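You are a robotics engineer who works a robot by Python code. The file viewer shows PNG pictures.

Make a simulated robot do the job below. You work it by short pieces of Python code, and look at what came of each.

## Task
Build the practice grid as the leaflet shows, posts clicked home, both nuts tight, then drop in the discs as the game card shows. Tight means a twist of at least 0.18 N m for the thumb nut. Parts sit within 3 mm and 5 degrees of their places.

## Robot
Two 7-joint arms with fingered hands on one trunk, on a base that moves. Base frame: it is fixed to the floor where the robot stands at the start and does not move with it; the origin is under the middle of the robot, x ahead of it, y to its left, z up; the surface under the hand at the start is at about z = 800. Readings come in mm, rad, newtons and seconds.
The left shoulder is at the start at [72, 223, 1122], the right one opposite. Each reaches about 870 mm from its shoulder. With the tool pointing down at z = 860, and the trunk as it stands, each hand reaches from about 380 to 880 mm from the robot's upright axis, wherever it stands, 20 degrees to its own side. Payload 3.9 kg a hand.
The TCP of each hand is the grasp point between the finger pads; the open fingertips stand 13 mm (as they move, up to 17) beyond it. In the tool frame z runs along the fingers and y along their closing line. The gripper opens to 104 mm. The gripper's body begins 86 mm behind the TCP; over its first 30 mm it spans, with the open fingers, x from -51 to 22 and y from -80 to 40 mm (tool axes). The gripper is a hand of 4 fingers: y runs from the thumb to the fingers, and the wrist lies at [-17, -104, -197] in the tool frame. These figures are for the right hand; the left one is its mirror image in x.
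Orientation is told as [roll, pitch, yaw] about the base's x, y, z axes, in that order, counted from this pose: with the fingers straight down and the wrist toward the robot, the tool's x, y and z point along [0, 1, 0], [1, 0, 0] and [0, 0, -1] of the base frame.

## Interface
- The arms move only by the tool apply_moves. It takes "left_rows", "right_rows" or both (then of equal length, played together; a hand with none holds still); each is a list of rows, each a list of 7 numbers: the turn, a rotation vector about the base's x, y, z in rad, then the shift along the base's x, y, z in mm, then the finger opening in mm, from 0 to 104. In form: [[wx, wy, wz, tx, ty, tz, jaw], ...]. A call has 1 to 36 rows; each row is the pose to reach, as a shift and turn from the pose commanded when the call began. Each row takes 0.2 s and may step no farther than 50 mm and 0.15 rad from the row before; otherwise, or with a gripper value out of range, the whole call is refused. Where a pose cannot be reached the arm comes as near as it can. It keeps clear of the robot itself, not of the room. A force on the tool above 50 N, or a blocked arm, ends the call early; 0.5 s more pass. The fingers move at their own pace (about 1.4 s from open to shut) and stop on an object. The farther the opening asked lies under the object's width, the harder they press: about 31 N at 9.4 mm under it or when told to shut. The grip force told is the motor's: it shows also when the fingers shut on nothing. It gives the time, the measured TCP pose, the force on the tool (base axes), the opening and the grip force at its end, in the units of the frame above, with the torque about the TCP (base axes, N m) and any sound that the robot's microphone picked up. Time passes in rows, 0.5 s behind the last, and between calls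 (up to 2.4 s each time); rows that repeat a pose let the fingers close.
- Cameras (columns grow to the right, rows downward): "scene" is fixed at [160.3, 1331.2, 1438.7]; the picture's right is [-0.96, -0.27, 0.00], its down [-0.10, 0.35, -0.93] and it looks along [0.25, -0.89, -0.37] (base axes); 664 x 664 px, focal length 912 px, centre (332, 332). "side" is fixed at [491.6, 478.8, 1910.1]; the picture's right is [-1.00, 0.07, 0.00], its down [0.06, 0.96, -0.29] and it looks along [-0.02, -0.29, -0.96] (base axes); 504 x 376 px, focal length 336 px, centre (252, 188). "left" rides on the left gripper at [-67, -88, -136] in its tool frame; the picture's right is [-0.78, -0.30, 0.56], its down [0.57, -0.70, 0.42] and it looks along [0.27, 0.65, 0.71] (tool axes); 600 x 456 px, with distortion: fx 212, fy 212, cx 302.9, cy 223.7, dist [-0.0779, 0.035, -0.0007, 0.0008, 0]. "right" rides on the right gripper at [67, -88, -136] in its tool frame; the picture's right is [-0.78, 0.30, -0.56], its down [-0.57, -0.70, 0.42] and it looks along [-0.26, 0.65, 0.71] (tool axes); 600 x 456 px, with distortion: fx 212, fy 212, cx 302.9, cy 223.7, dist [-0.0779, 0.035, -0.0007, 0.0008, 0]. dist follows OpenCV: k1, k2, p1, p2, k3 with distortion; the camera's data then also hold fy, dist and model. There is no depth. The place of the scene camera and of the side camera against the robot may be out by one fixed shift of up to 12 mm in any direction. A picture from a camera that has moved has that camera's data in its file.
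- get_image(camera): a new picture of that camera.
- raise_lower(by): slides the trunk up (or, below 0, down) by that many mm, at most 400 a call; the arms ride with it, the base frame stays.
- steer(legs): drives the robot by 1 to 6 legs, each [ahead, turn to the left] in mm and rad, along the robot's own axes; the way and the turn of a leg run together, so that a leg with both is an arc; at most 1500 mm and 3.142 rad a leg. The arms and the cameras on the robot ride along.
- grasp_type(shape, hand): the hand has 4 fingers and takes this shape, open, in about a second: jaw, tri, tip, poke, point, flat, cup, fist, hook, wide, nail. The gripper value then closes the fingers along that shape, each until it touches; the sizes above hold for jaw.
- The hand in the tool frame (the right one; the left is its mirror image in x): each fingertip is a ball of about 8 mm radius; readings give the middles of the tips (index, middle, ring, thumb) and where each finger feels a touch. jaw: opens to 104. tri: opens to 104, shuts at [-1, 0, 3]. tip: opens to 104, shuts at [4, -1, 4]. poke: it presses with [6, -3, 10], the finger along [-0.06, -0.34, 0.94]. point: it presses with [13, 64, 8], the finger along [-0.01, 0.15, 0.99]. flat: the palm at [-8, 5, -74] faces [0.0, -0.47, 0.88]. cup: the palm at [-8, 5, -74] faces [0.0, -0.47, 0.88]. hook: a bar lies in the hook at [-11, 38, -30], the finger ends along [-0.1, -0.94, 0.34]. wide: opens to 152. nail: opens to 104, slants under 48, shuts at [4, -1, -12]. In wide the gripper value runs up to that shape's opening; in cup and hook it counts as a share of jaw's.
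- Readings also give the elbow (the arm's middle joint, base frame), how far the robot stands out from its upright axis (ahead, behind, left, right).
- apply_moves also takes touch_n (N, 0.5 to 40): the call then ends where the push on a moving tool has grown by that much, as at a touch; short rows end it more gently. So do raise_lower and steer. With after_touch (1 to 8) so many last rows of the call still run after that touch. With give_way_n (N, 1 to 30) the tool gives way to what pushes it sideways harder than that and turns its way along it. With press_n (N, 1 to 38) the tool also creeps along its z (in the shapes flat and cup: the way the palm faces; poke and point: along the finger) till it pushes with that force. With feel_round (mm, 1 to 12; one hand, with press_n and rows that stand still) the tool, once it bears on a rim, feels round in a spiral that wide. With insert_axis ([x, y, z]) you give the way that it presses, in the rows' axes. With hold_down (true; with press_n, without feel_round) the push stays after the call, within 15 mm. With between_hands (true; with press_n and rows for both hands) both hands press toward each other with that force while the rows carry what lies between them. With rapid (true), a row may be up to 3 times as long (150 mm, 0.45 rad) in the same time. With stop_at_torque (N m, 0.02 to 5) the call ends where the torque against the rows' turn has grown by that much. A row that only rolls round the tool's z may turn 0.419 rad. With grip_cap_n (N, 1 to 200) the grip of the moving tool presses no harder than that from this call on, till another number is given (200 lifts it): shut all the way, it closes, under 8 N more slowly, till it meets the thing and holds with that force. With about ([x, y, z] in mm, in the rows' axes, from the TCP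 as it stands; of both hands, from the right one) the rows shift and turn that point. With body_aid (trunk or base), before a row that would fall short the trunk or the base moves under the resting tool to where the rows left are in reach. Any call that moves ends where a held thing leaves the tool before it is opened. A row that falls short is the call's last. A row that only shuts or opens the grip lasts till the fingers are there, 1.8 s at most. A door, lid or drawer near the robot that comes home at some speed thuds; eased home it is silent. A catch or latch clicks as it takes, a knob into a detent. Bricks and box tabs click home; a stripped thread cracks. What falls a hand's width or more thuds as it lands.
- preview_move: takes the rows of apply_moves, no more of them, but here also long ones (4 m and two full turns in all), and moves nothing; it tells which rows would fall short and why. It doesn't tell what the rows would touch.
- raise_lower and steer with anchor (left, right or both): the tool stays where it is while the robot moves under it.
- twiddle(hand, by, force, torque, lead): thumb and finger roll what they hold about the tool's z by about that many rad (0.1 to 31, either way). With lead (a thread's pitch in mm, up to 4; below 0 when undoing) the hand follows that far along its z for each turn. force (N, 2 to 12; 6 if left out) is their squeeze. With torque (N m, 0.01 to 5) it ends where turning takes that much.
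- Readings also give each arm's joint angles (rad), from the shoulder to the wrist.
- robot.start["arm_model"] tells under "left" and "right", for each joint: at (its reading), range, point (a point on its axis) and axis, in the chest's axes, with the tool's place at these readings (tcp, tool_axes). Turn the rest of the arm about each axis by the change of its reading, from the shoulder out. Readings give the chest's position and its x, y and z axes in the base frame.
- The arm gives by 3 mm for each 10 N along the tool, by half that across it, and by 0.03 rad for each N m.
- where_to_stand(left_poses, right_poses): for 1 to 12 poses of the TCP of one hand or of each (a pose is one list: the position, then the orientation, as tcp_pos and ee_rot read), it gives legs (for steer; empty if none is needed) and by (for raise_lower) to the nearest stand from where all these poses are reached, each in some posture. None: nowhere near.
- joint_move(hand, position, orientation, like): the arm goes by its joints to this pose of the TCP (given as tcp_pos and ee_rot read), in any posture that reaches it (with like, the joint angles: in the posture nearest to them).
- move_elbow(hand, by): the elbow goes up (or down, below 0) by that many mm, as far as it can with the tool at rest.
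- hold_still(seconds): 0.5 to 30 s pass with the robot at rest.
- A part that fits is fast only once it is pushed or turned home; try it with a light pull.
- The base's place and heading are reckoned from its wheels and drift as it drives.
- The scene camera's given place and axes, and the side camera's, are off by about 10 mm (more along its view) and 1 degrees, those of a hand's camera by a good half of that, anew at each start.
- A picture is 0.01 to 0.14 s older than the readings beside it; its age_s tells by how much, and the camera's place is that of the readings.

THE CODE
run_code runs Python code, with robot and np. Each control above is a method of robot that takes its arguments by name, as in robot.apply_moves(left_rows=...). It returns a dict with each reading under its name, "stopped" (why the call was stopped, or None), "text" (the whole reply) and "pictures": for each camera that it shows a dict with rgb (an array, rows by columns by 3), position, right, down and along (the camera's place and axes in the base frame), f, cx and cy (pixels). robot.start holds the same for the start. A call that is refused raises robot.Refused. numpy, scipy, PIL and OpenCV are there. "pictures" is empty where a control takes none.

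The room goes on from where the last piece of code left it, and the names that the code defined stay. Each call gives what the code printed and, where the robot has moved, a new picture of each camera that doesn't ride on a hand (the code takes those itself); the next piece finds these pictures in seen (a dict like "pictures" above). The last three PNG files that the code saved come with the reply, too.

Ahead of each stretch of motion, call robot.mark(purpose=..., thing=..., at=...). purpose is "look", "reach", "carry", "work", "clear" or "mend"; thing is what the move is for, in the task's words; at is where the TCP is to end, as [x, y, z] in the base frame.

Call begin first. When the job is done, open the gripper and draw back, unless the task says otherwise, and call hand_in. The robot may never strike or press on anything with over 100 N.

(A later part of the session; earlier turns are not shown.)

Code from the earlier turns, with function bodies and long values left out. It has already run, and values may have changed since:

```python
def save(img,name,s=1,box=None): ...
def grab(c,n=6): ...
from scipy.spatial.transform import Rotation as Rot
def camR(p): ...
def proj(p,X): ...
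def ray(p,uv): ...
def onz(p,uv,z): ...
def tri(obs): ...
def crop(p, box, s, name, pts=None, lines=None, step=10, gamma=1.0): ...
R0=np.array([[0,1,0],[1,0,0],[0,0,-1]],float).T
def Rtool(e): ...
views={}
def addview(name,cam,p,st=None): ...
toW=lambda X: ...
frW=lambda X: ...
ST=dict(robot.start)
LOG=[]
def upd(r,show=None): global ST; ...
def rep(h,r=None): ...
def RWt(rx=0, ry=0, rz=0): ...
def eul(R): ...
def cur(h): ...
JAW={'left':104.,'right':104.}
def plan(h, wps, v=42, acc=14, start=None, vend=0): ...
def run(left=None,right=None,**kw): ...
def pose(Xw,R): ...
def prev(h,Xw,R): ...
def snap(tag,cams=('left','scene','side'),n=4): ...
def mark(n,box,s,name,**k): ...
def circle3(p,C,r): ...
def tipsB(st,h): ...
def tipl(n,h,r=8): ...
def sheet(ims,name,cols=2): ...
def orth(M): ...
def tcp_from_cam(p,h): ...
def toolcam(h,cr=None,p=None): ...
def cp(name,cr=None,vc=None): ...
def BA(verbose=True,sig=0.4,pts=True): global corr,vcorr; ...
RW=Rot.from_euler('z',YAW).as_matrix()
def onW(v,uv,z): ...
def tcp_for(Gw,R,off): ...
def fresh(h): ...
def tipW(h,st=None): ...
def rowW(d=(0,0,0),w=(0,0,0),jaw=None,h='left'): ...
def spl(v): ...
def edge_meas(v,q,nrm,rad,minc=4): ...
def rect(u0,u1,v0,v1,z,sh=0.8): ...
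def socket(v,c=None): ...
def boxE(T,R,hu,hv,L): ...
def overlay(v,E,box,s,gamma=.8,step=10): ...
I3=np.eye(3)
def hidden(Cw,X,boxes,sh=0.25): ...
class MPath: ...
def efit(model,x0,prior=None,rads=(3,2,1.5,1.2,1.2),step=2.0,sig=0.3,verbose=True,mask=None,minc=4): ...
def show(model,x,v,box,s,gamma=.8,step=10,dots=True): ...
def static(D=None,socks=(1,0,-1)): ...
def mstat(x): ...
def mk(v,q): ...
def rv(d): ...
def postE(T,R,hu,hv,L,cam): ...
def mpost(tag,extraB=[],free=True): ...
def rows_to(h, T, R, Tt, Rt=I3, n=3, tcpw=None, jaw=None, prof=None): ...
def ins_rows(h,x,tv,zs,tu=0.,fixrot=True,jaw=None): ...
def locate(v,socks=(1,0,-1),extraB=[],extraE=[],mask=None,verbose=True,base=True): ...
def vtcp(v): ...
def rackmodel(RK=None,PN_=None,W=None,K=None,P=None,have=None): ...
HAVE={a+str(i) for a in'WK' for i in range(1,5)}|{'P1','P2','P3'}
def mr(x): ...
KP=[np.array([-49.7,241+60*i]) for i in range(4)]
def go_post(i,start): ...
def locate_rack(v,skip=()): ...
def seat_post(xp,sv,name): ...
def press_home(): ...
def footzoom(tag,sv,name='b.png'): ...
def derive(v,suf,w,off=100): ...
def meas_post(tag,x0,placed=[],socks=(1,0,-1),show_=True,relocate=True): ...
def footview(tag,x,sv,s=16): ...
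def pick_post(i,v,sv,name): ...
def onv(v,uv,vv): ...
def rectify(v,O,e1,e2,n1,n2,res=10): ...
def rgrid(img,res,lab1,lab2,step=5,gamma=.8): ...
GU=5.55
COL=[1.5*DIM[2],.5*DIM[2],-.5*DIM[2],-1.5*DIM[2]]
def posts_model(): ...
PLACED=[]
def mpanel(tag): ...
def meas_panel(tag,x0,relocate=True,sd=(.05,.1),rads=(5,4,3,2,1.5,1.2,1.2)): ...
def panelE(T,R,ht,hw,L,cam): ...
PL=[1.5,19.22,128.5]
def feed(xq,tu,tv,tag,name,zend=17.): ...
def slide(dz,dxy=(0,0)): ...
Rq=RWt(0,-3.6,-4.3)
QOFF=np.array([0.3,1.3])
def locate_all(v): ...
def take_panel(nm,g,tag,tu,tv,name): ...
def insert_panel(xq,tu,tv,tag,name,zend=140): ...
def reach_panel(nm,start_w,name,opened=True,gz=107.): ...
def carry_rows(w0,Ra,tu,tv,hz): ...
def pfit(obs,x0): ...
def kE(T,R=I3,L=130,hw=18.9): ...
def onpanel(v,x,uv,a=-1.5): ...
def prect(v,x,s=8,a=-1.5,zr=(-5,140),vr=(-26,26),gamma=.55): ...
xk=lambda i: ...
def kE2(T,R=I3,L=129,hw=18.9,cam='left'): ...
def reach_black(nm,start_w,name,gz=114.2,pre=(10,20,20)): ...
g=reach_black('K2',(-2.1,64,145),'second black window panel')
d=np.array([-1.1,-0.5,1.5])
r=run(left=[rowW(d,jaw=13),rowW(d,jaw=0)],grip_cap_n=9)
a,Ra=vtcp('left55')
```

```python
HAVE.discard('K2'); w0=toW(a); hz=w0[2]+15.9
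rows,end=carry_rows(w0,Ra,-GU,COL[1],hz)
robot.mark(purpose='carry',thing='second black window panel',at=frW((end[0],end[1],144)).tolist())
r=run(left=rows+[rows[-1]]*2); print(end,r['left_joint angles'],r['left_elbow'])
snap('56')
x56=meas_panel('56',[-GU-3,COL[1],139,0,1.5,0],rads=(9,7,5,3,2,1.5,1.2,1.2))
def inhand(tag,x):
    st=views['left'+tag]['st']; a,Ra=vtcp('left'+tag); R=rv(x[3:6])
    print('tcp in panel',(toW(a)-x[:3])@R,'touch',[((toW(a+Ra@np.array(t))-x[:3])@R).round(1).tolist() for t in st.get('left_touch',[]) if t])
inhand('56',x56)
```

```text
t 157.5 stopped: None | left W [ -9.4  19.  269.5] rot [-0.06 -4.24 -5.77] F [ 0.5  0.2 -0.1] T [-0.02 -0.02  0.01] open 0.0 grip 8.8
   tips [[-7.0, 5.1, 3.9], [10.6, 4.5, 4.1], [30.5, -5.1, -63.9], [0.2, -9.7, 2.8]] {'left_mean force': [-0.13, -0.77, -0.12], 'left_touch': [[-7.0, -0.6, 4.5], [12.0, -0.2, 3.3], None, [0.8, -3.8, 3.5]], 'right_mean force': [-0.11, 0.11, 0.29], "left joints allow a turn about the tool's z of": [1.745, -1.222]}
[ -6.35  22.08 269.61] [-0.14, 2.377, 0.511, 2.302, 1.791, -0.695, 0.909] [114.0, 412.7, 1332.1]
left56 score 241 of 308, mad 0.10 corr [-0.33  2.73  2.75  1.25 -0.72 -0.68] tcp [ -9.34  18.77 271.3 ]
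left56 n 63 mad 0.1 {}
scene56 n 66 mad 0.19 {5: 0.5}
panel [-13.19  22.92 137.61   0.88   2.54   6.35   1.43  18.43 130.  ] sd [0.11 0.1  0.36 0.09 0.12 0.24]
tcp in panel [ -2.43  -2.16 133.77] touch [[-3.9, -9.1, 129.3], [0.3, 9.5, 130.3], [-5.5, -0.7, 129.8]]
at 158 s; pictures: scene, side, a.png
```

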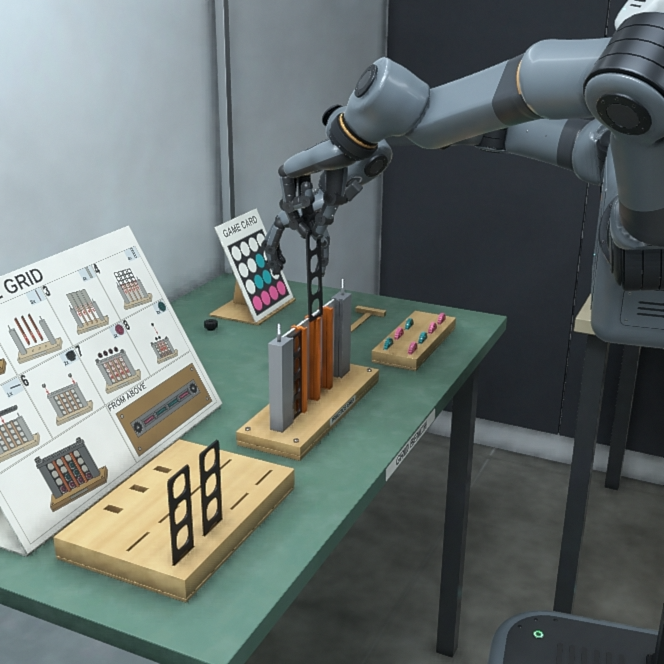

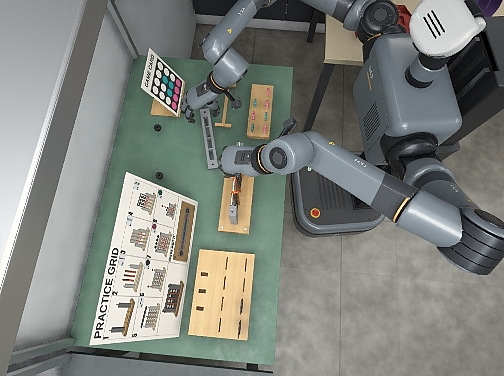

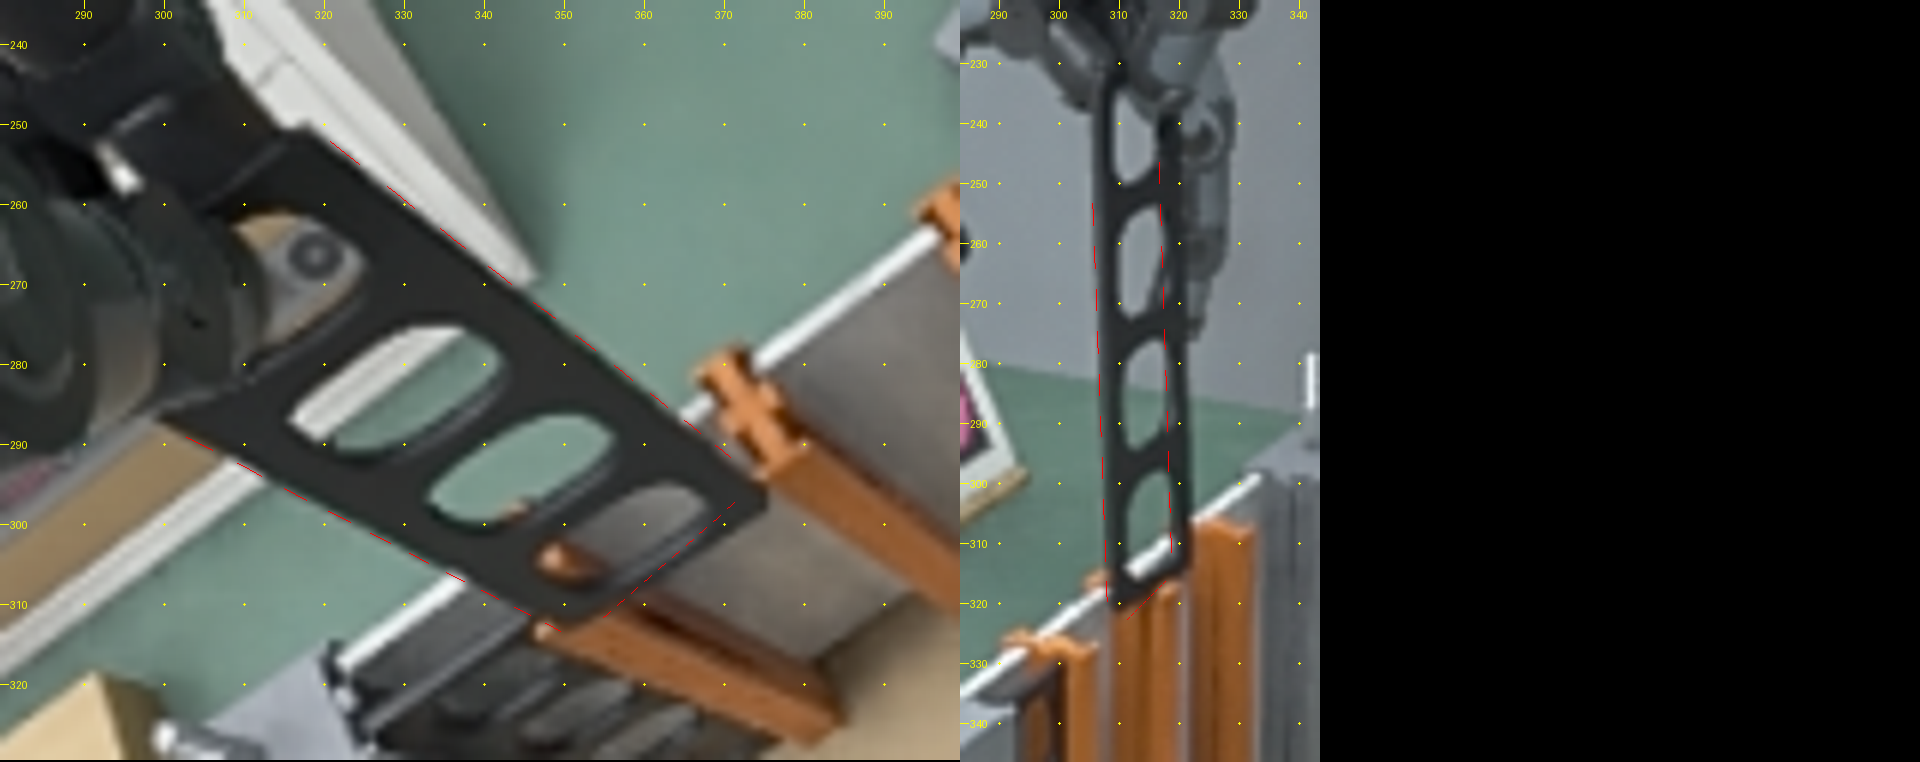

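```python
def meas_black(tag,tu,tv,z=140):
    E,B=posts_model(); locate('left'+tag,socks=(),extraE=E,extraB=B+PLACED+[(np.array([tu-3,tv,z]),I3,10,24,140)])
    a,Ra=vtcp('left'+tag); t=toW(a); m=mpanel(tag); best=None
    for ry in np.arange(-3,8,1.5):
      for rx in (-1.2,0,1.2):
        R=rv([rx,ry,-1]); x0=np.r_[t-R@np.array([1.2,-1.3,130.3]),rx,ry,-1,PL]
        pr=lambda x:(x-x0)/[3,3,2,1.5,2,1.5,.05,.1,1]
        try:
            x=efit(m,x0,prior=pr,rads=(2.5,1.8,1.2),sig=.4,verbose=False)
        except Exception as e: continue
        d=np.concatenate(list(efit.last[1].values())); sc=np.exp(-0.5*(d/0.25)**2).sum()-3*abs((t-x[:3])@rv(x[3:6])[:,0]-1.2)
        if best is None or sc>best[0]: best=(sc,x)
    x=meas_panel(tag,best[1],relocate=False,rads=(1.5,1.5,1.2,1.2,1.2)); inhand(tag,x); return x
x56=meas_black('56',-GU,COL[1])
```

```text
left56 score 239 of 305, mad 0.10 corr [-0.37  2.74  2.78  1.24 -0.7  -0.7 ] tcp [ -9.36  18.78 271.31]
left56 n 64 mad 0.08 {}
scene56 n 72 mad 0.13 {}
panel [-15.86  22.1  140.64   0.77   2.74  -2.21   1.5   18.84 130.  ] sd [0.1  0.1  0.25 0.08 0.1  0.19]
tcp in panel [  0.34  -1.43 130.87] touch [[-0.1, -8.5, 126.4], [1.3, 10.5, 127.4], [-2.9, -0.5, 126.9]]
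at 158 s; pictures: a.png
```

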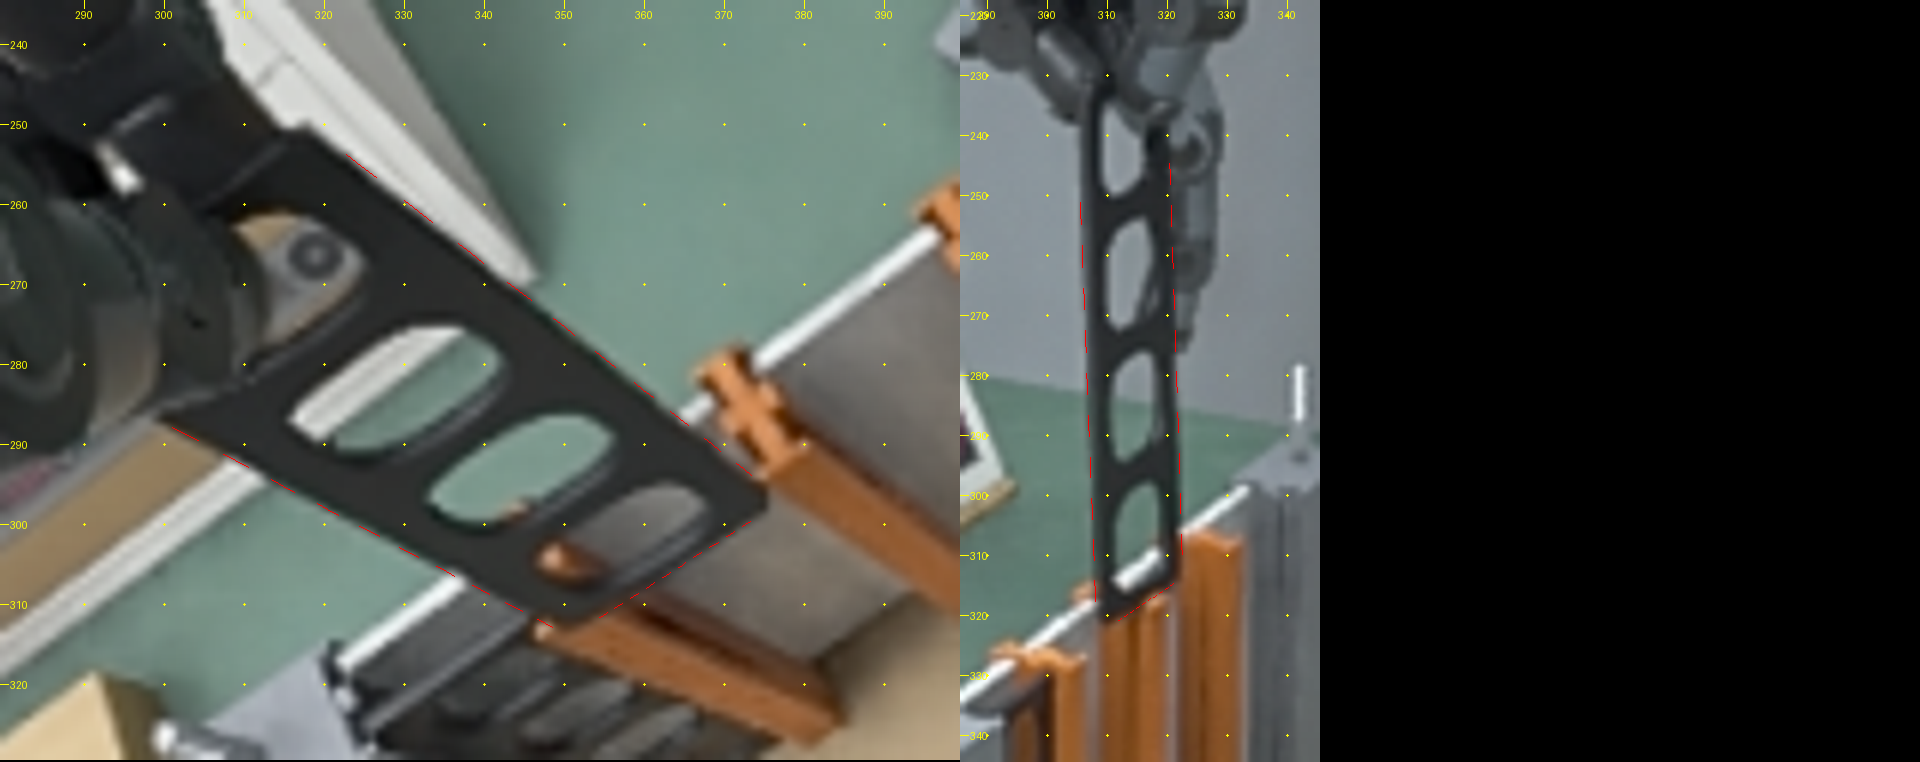

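```python
def hover(tag,x,tu,tv,z=134.8,n=3):
    tw=toW(vtcp('left'+tag)[0])
    rows=rows_to('left',x[:3],rv(x[3:6]),(tu,tv,z),Rt=rv([x[3]*.5,x[4],0]),n=n,tcpw=tw)
    return run(left=rows+[rows[-1]])
r=hover('56',x56,-GU,COL[1])
snap('57'); x57=meas_black('57',-GU,COL[1],135)
```

```text
t 158.7 stopped: None | left W [  2.8  20.5 264.8] rot [-0.29 -4.76 -3.94] F [ 0.3 -0.   0.4] T [0.01 0.06 0.  ] open 0.0 grip 9.1
   tips [[-7.0, 5.1, 3.9], [10.6, 4.5, 4.1], [30.5, -5.1, -63.9], [0.2, -9.7, 2.8]] {'left_touch': [[-6.7, -0.6, 2.9], [12.6, -0.6, 3.0], None, [1.3, -2.5, 3.0]], "left joints allow a turn about the tool's z of": [1.745, -1.047]}
left57 score 258 of 311, mad 0.08 corr [-1.42  1.51  2.28  0.54 -0.82  0.11] tcp [  1.91  20.63 265.  ]
left57 n 64 mad 0.08 {}
scene57 n 70 mad 0.13 {}
panel [ -1.63  16.74 134.81  -2.38   1.22  -1.3    1.49  18.79 130.  ] sd [0.11 0.1  0.27 0.09 0.1  0.18]
tcp in panel [  0.74  -1.47 130.28] touch [[0.1, -8.0, 127.1], [1.0, 11.2, 127.7], [-1.4, 0.0, 127.1]]
at 159 s; pictures: scene, side, a.png
```

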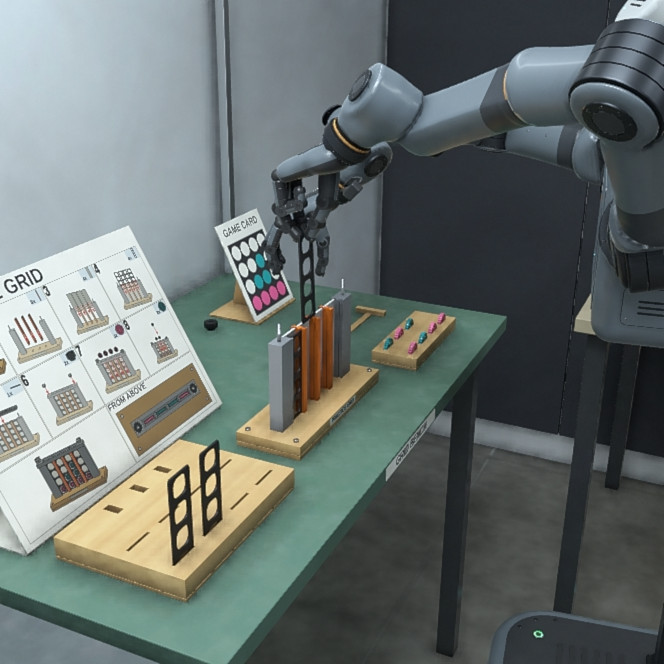

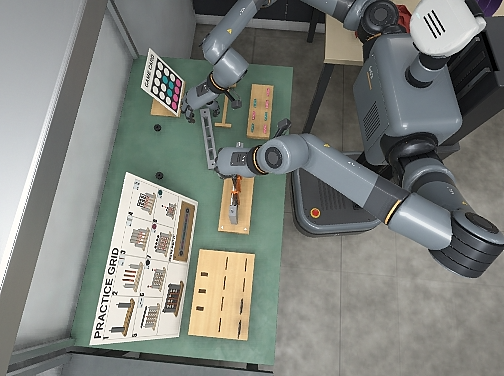

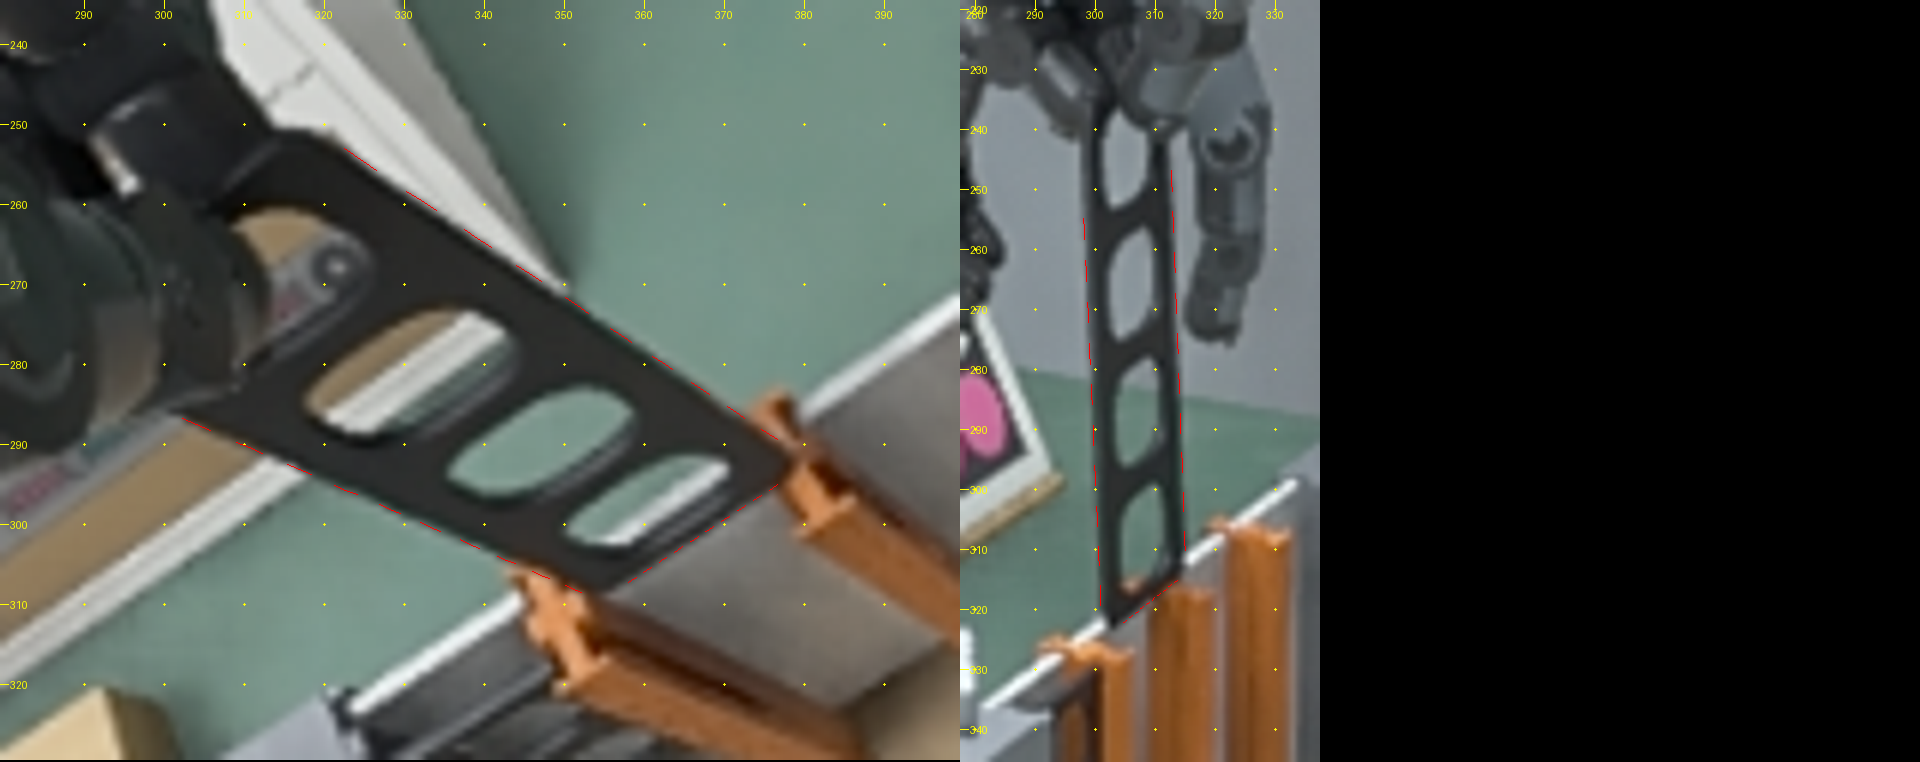

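```python
snap('58'); x58=meas_black('58',-GU,COL[1],135)
r_=robot.get_image(camera='left'); print({k:v for k,v in r_.items() if k not in('pictures','text')}); print({k:v for k,v in r_['pictures']['left'].items() if k!='rgb'})
for l in LOG[-3:]: print(l['t'],l['left_joint angles'],l['left_elbow'],l.get('chest position'),l.get('heard'))
```

```text
left58 score 258 of 311, mad 0.08 corr [-1.41  1.44  2.31  0.51 -0.81  0.15] tcp [  1.92  20.66 264.98]
left58 n 64 mad 0.08 {}
scene58 n 70 mad 0.12 {}
panel [ -1.64  16.76 134.84  -2.38   1.22  -1.3    1.49  18.79 130.  ] sd [0.11 0.1  0.27 0.09 0.1  0.18]
tcp in panel [  0.76  -1.46 130.23] touch [[0.2, -8.0, 127.0], [1.0, 11.2, 127.7], [-1.4, 0.1, 127.0]]
{'stopped': None, 'taken': ''}
{'position': array([ 406.6,  122.7, 1215.1]), 'right': array([-0.42, -0.7 , -0.58]), 'down': array([-0.52,  0.71, -0.48]), 'along': array([ 0.75,  0.09, -0.66]), 'f': 212.0, 'cx': 302.9, 'cy': 223.7, 'fy': 212.0, 'dist': array([-0.08,  0.04, -0.  ,  0.  ,  0.  ]), 'model': 'radial', 'age_s': 0.03}
153.9 [0.391, 2.119, -0.684, 2.073, 1.946, -0.417, 0.01] [80.9, 475.7, 1259.4] [0.1, 1.3, 1121.6] None
157.5 [-0.14, 2.377, 0.511, 2.302, 1.791, -0.695, 0.909] [114.0, 412.7, 1332.1] [-0.1, 1.1, 1121.8] None
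158.7 [-0.255, 2.365, 0.586, 2.279, 1.693, -0.709, 0.986] [127.1, 418.2, 1332.0] [-0.3, 0.0, 1122.0] None
at 159 s; pictures: a.png
```

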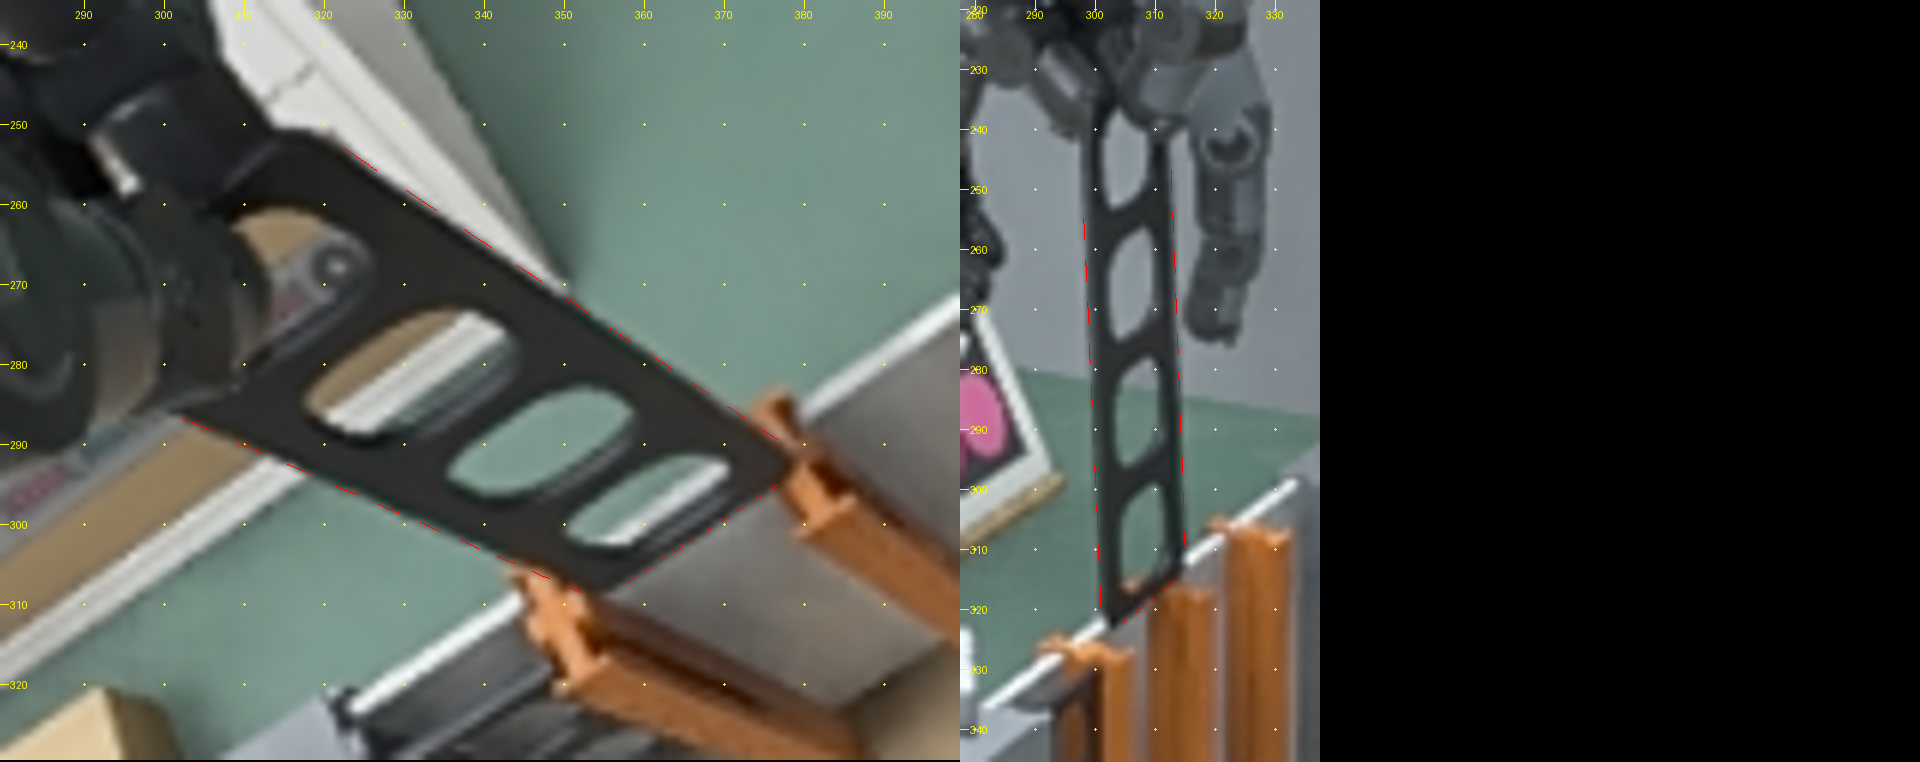

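```python
tw=toW(vtcp('left57')[0])
rows=rows_to('left',x57[:3],rv(x57[3:6]),(-GU,COL[1],134.6),Rt=rv([-0.8,x57[4],0]),n=3,tcpw=tw)
r=run(left=rows+[rows[-1]])
snap('59'); x59=meas_black('59',-GU,COL[1],135)
```

```text
t 159.5 stopped: None | left W [ -1.   23.2 264.1] rot [ 0.97 -4.53 -2.51] F [-0.1 -0.2  0. ] T [0. 0. 0.] open 0.0 grip 9.3
   tips [[-7.0, 5.1, 3.9], [10.6, 4.5, 4.1], [30.5, -5.1, -63.9], [0.2, -9.7, 2.8]] {'left_touch': [[-6.8, 0.4, 3.1], [12.4, 0.1, 3.0], None, [0.9, -2.3, 2.9]], "left joints allow a turn about the tool's z of": [1.745, -1.047]}
left59 score 251 of 312, mad 0.10 corr [ 1.07  2.42  3.02  1.86 -0.44 -0.65] tcp [ -1.52  22.82 264.95]
left59 n 65 mad 0.07 {}
scene59 n 70 mad 0.13 {}
panel [ -5.47  21.27 134.71  -1.33   1.37   0.14   1.49  18.8  130.  ] sd [0.11 0.1  0.27 0.09 0.1  0.18]
tcp in panel [  0.83  -1.49 130.29] touch [[1.3, -8.2, 127.0], [1.8, 11.0, 127.8], [-1.1, -0.4, 127.2]]
at 160 s; pictures: scene, side, a.png
```

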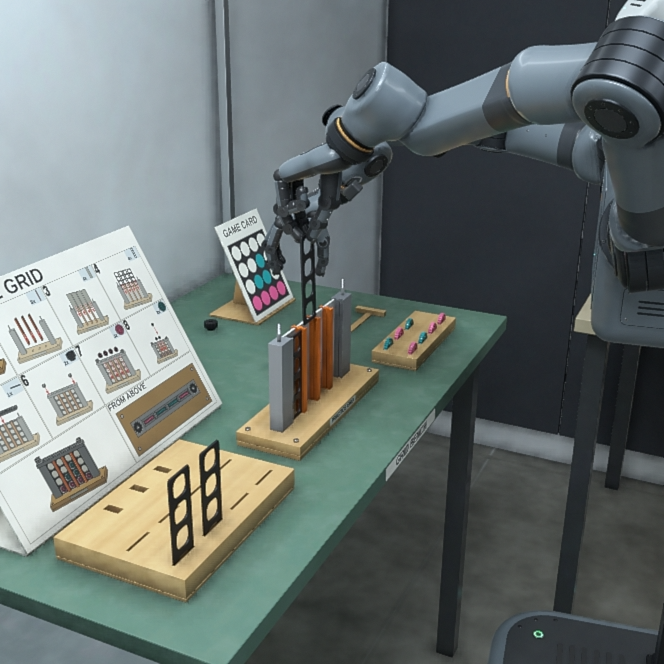

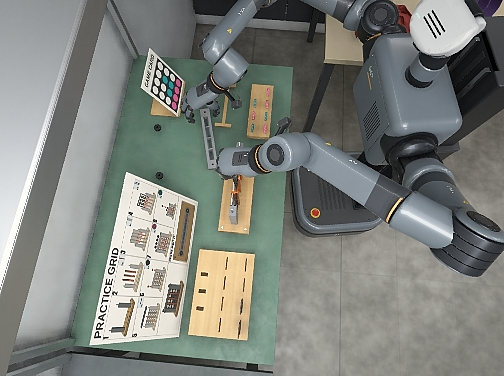

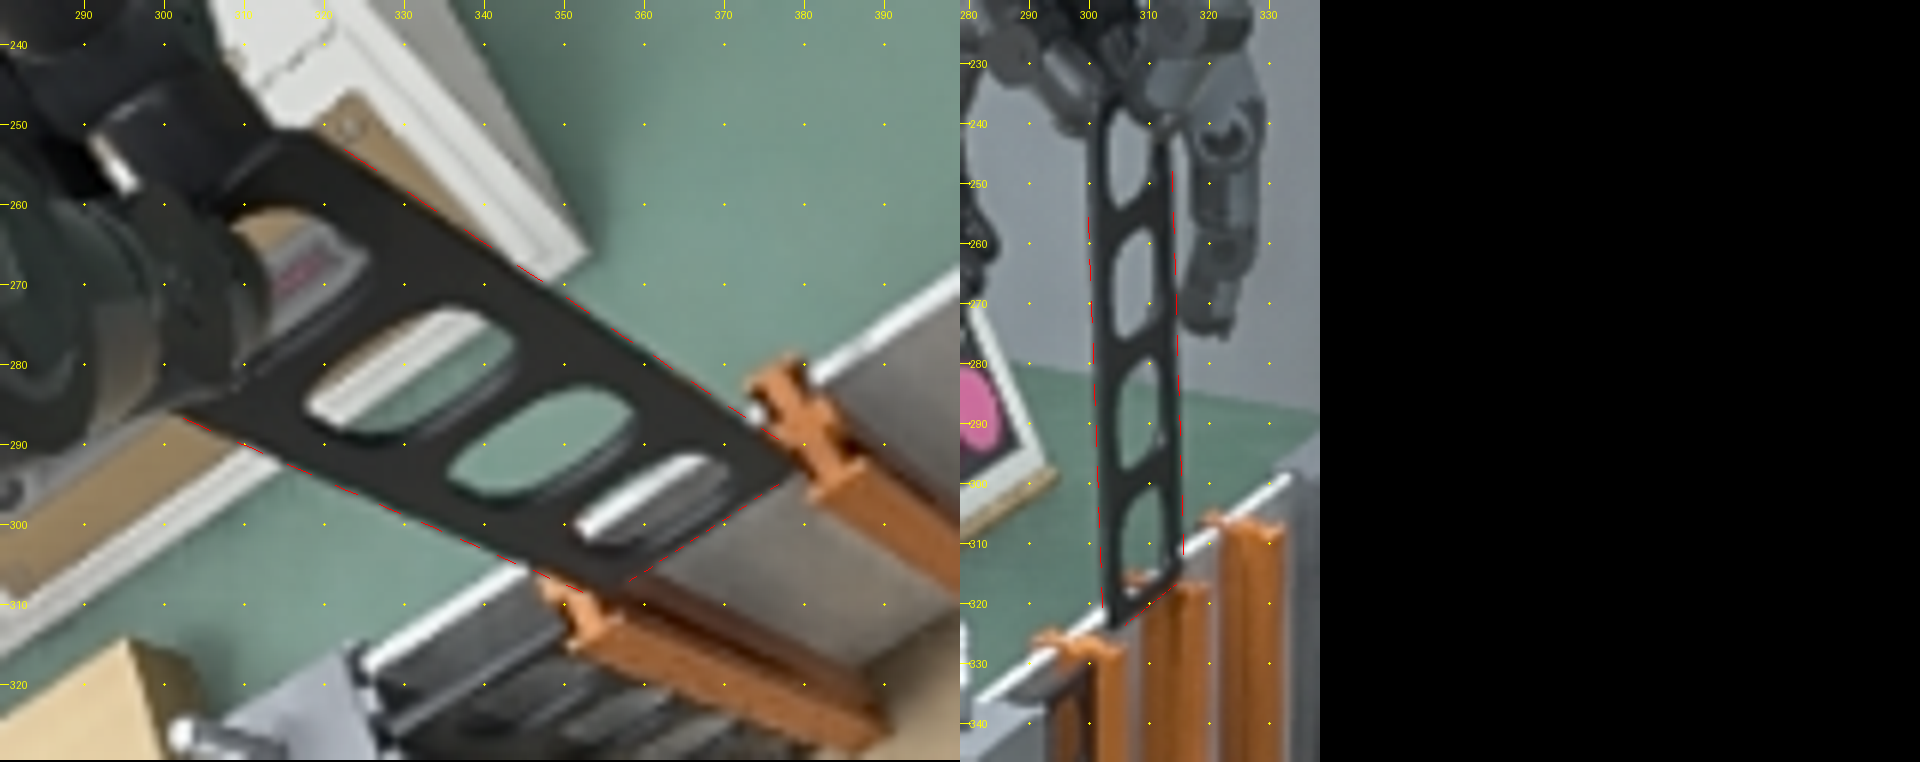

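```python
def insert_black(xq,tu,tv,tag,name,zend=143.8):
    tw=toW(vtcp('left'+tag)[0]); z0=xq[2]; R=rv(xq[3:6])
    zs=[z0-1.2,z0-4]+list(np.arange(z0-8,113,-4.8)); rows=[]
    for z in zs:
        k=np.clip((128-z)/11,0,1)
        rows.append(rows_to('left',xq[:3],R,(tu,tv,z),Rt=rv([xq[3]*(1-k),xq[4]*(1-k),0]),n=1,tcpw=tw)[0])
    r=run(left=rows,touch_n=2)
    if r['stopped']: return None
    if sum(t is not None for t in r.get('left_touch',[]))<3: print('grip changed'); return None
    now=tw+np.array(rows[-1][3:6])@RW
    r=slide(zend-now[2])
    if r['stopped'] or abs(r['left_force'][2])>3: return None
    PLACED.append((np.array([tu,tv,0]),I3,1.5,19.2,129.))
    return np.r_[0.5*(now[:2]+toW(cur('left')[0])[:2]-[0.6,0.3]),zend]
sw=insert_black(x59,-GU,COL[1],'59','second black window panel'); print(sw)
snap('60'); sheet([crop(cp('left60'),(240,200,440,365),5,None,gamma=.6),crop(cp('scene60'),(265,275,345,425),6,None,gamma=.6)],'b.png')
```

```text
t 161.0 stopped: None | left W [ -3.9  18.7 247.6] rot [ 2.58 -5.5  -2.68] F [-0.3 -0.4 -0.6] T [-0.01 -0.02 -0.02] open 0.0 grip 8.6
   tips [[-7.0, 5.1, 3.9], [10.6, 4.5, 4.1], [30.5, -5.1, -63.9], [0.2, -8.9, 2.7]] {'left_touch': [[-6.6, 0.5, 5.0], [12.2, -1.5, 3.0], None, [-0.5, -2.9, 3.3]], "left joints allow a turn about the tool's z of": [1.745, -1.047]}
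t 163.1 stopped: None | left W [ -3.8  21.6 144.6] rot [ 2.58 -5.5  -2.68] F [-0.6  0.4 -1.1] T [-0.03 -0.02 -0.03] open 0.0 grip 9.1
   tips [[-6.4, 5.4, 3.5], [10.6, 6.3, 3.8], [30.5, -5.1, -63.9], [0.1, -8.6, 2.4]] {'left_touch': [[-7.3, 1.5, 4.3], [12.4, -0.8, 4.3], None, [0.1, -2.3, 2.6]], "left joints allow a turn about the tool's z of": [0.349, -0.873]}
[ -4.56  20.85 143.8 ]
at 163 s; pictures: scene, side, b.png
```

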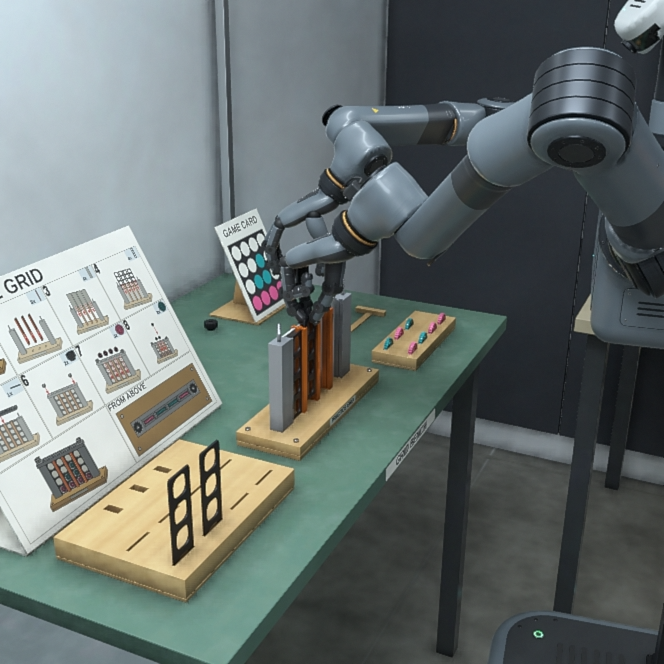

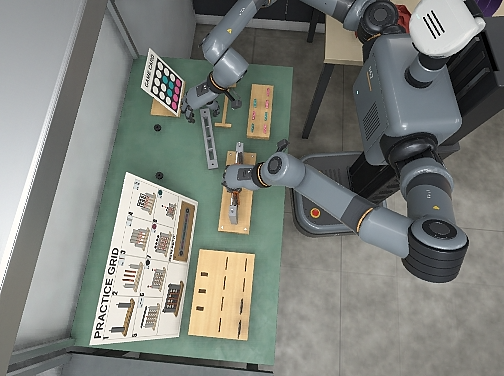

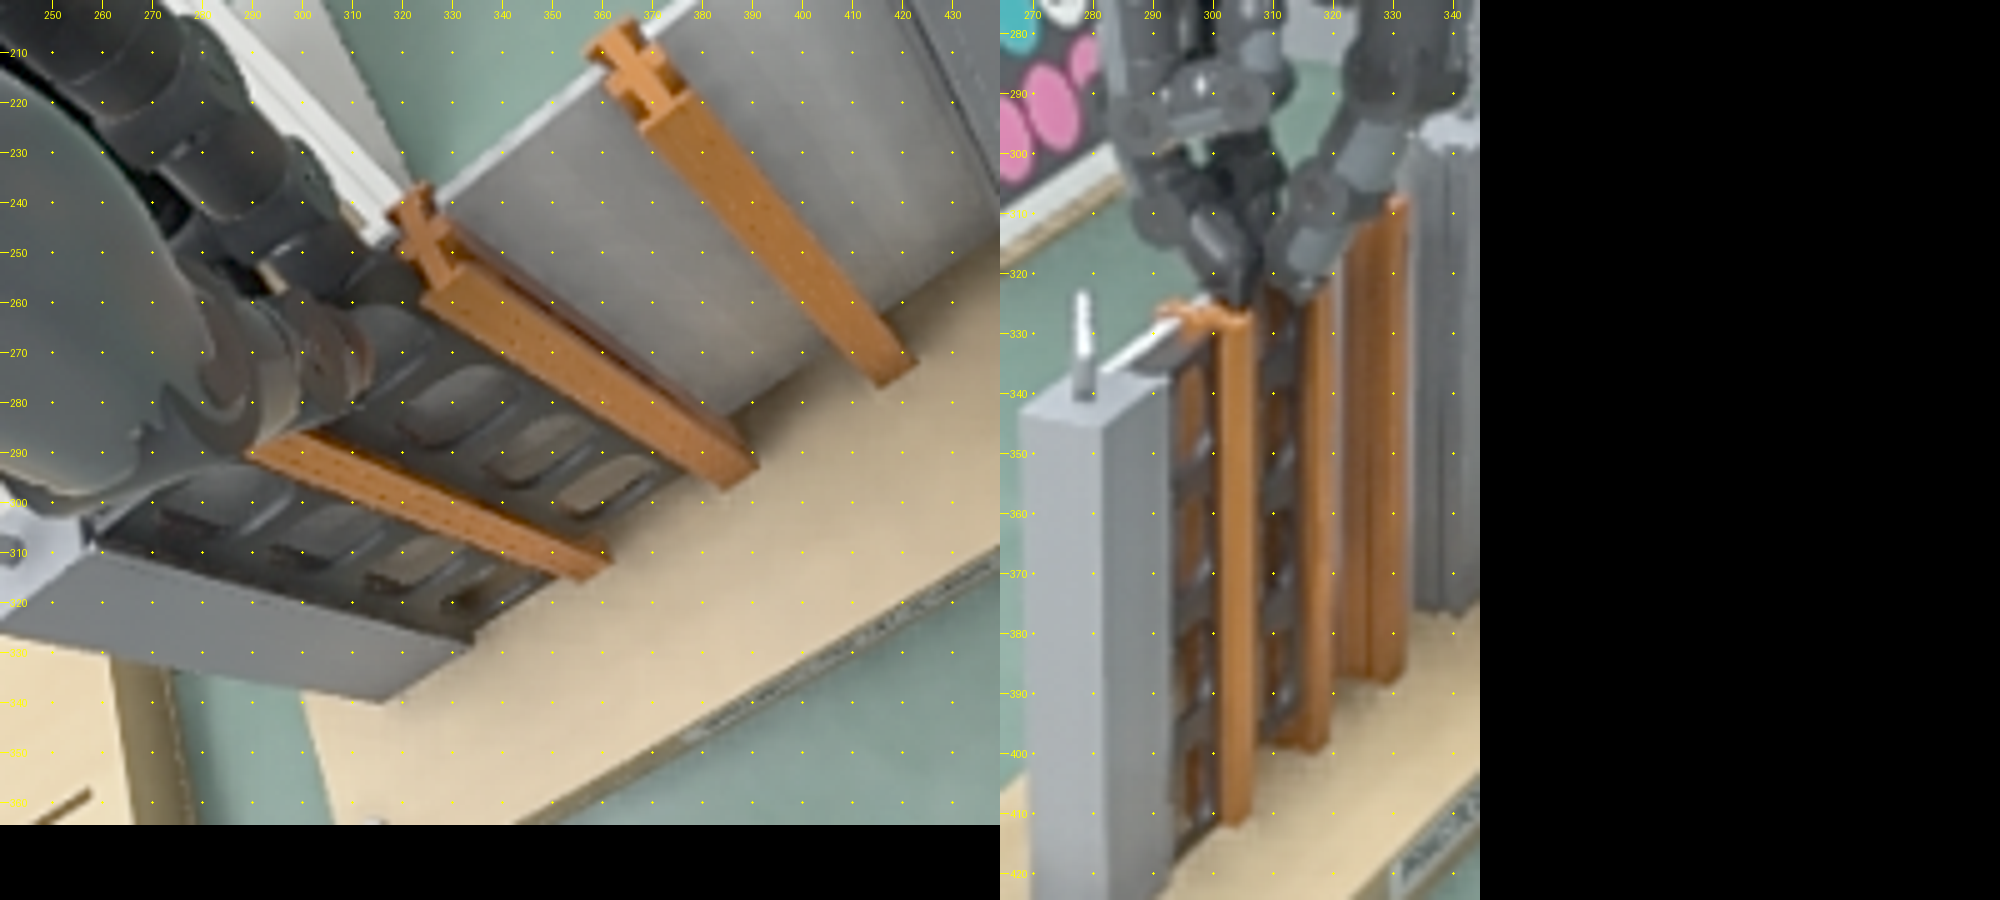

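```python
def reach_black(nm,start_w,name,gz=114.5,pre=(9,16),bias=(-1.0,-1.6,2.0)):
    c=KP[int(nm[1])-1]; g=np.r_[c-QOFF,gz]
    w0=np.array(start_w,float); start=(frW(w0),cur('left')[1]); pre=[rowW(jaw=j) for j in pre]; JAW['left']=pre[-1][6]
    gc=g+np.array(bias)
    b=plan('left',[dict(p=frW(w0+[0,0,42]),r=22,v=24),dict(p=frW((0.5*(w0[0]+g[0]),max(150,w0[1]+90),187)),R=Rq,r=50,jaw=16),dict(p=frW(gc+[0,0,42]),r=32),dict(p=frW(gc),v=16)],v=44,acc=12,start=start)
    robot.mark(purpose='reach',thing=name,at=frW(g).tolist())
    r=run(left=pre+b+[b[-1]]); return g
def grip_black(g,tag,tag2):
    snap(tag,('left',)); locate_all('left'+tag); a,Ra=vtcp('left'+tag); w=0.7*toW(a)+0.3*(toW(cur('left')[0])-[.6,0,0]); d=g-w; print('shift',d)
    if np.abs(d).max()>5: print('too far'); return None
    mv=np.abs(d[:2]).max()>0.9 or abs(d[2])>0.5
    r=run(left=([rowW(d,jaw=13)] if mv else [])+[rowW(d if mv else (0,0,0),jaw=0)],grip_cap_n=9)
    snap(tag2,('left',)); locate_all('left'+tag2); a,Ra=vtcp('left'+tag2)
    T=[toW(a+Ra@np.array(t)).round(1).tolist() for t in r.get('left_touch',[]) if t]
    print('tips',[toW(a+Ra@np.array(t)).round(1).tolist() for t in r['left_fingertips']],'touch',T)
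    return a,Ra,T
g=reach_black('K3',sw,'third black window panel')
a,Ra,T=grip_black(g,'61','62')
snap('62',('scene',)); sheet([overlay('left62',kE2(np.array([-49.7,361,-15.9])),(270,225,380,315),9,gamma=.55),crop(cp('scene62'),(265,295,345,425),6,None,gamma=.6)],'b.png')
```

```text
t 167.9 stopped: None | left W [-50.9 357.3 116.6] rot [-0.06 -3.84 -4.51] F [-0.2 -0.   0. ] T [0.02 0.   0.03] open 14.7 grip 0.0
   tips [[-8.3, 15.9, 4.2], [11.8, 15.9, 4.6], [30.3, -7.0, -54.0], [0.2, -15.5, 3.0]] {"left joints allow a turn about the tool's z of": [2.793, -2.618]}
left61 score 265 of 321, mad 0.11 corr [ 1.09  2.04  2.29  2.14 -0.15  0.74] tcp [-51.49 358.13 115.62]
shift [ 1.51  1.82 -1.41]
t 169.4 stopped: None | left W [-49.6 359.4 115.3] rot [-0.06 -3.84 -4.46] F [-0.1  0.5  0. ] T [ 0.01 -0.01 -0.04] open 0.0 grip 8.8
   tips [[-6.5, 7.5, 4.0], [11.2, 6.5, 2.7], [29.8, -6.6, -59.4], [-0.1, -8.2, 3.1]] {'left_touch': [[-8.4, 2.6, 4.0], [10.9, 0.9, 1.9], None, [0.8, -1.8, 3.3]], "left joints allow a turn about the tool's z of": [2.793, -2.618]}
left62 score 252 of 319, mad 0.11 corr [1.23 4.14 2.83 0.86 0.47 0.93] tcp [-49.9  360.12 113.91]
tips [[-42.6, 353.1, 110.4], [-42.4, 370.8, 111.6], [-58.3, 390.7, 172.7], [-57.8, 360.6, 110.3]] touch [[-47.7, 351.5, 110.1], [-48.1, 370.9, 112.1], [-51.4, 361.0, 110.5]]
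at 169 s; pictures: scene, side, b.png
```

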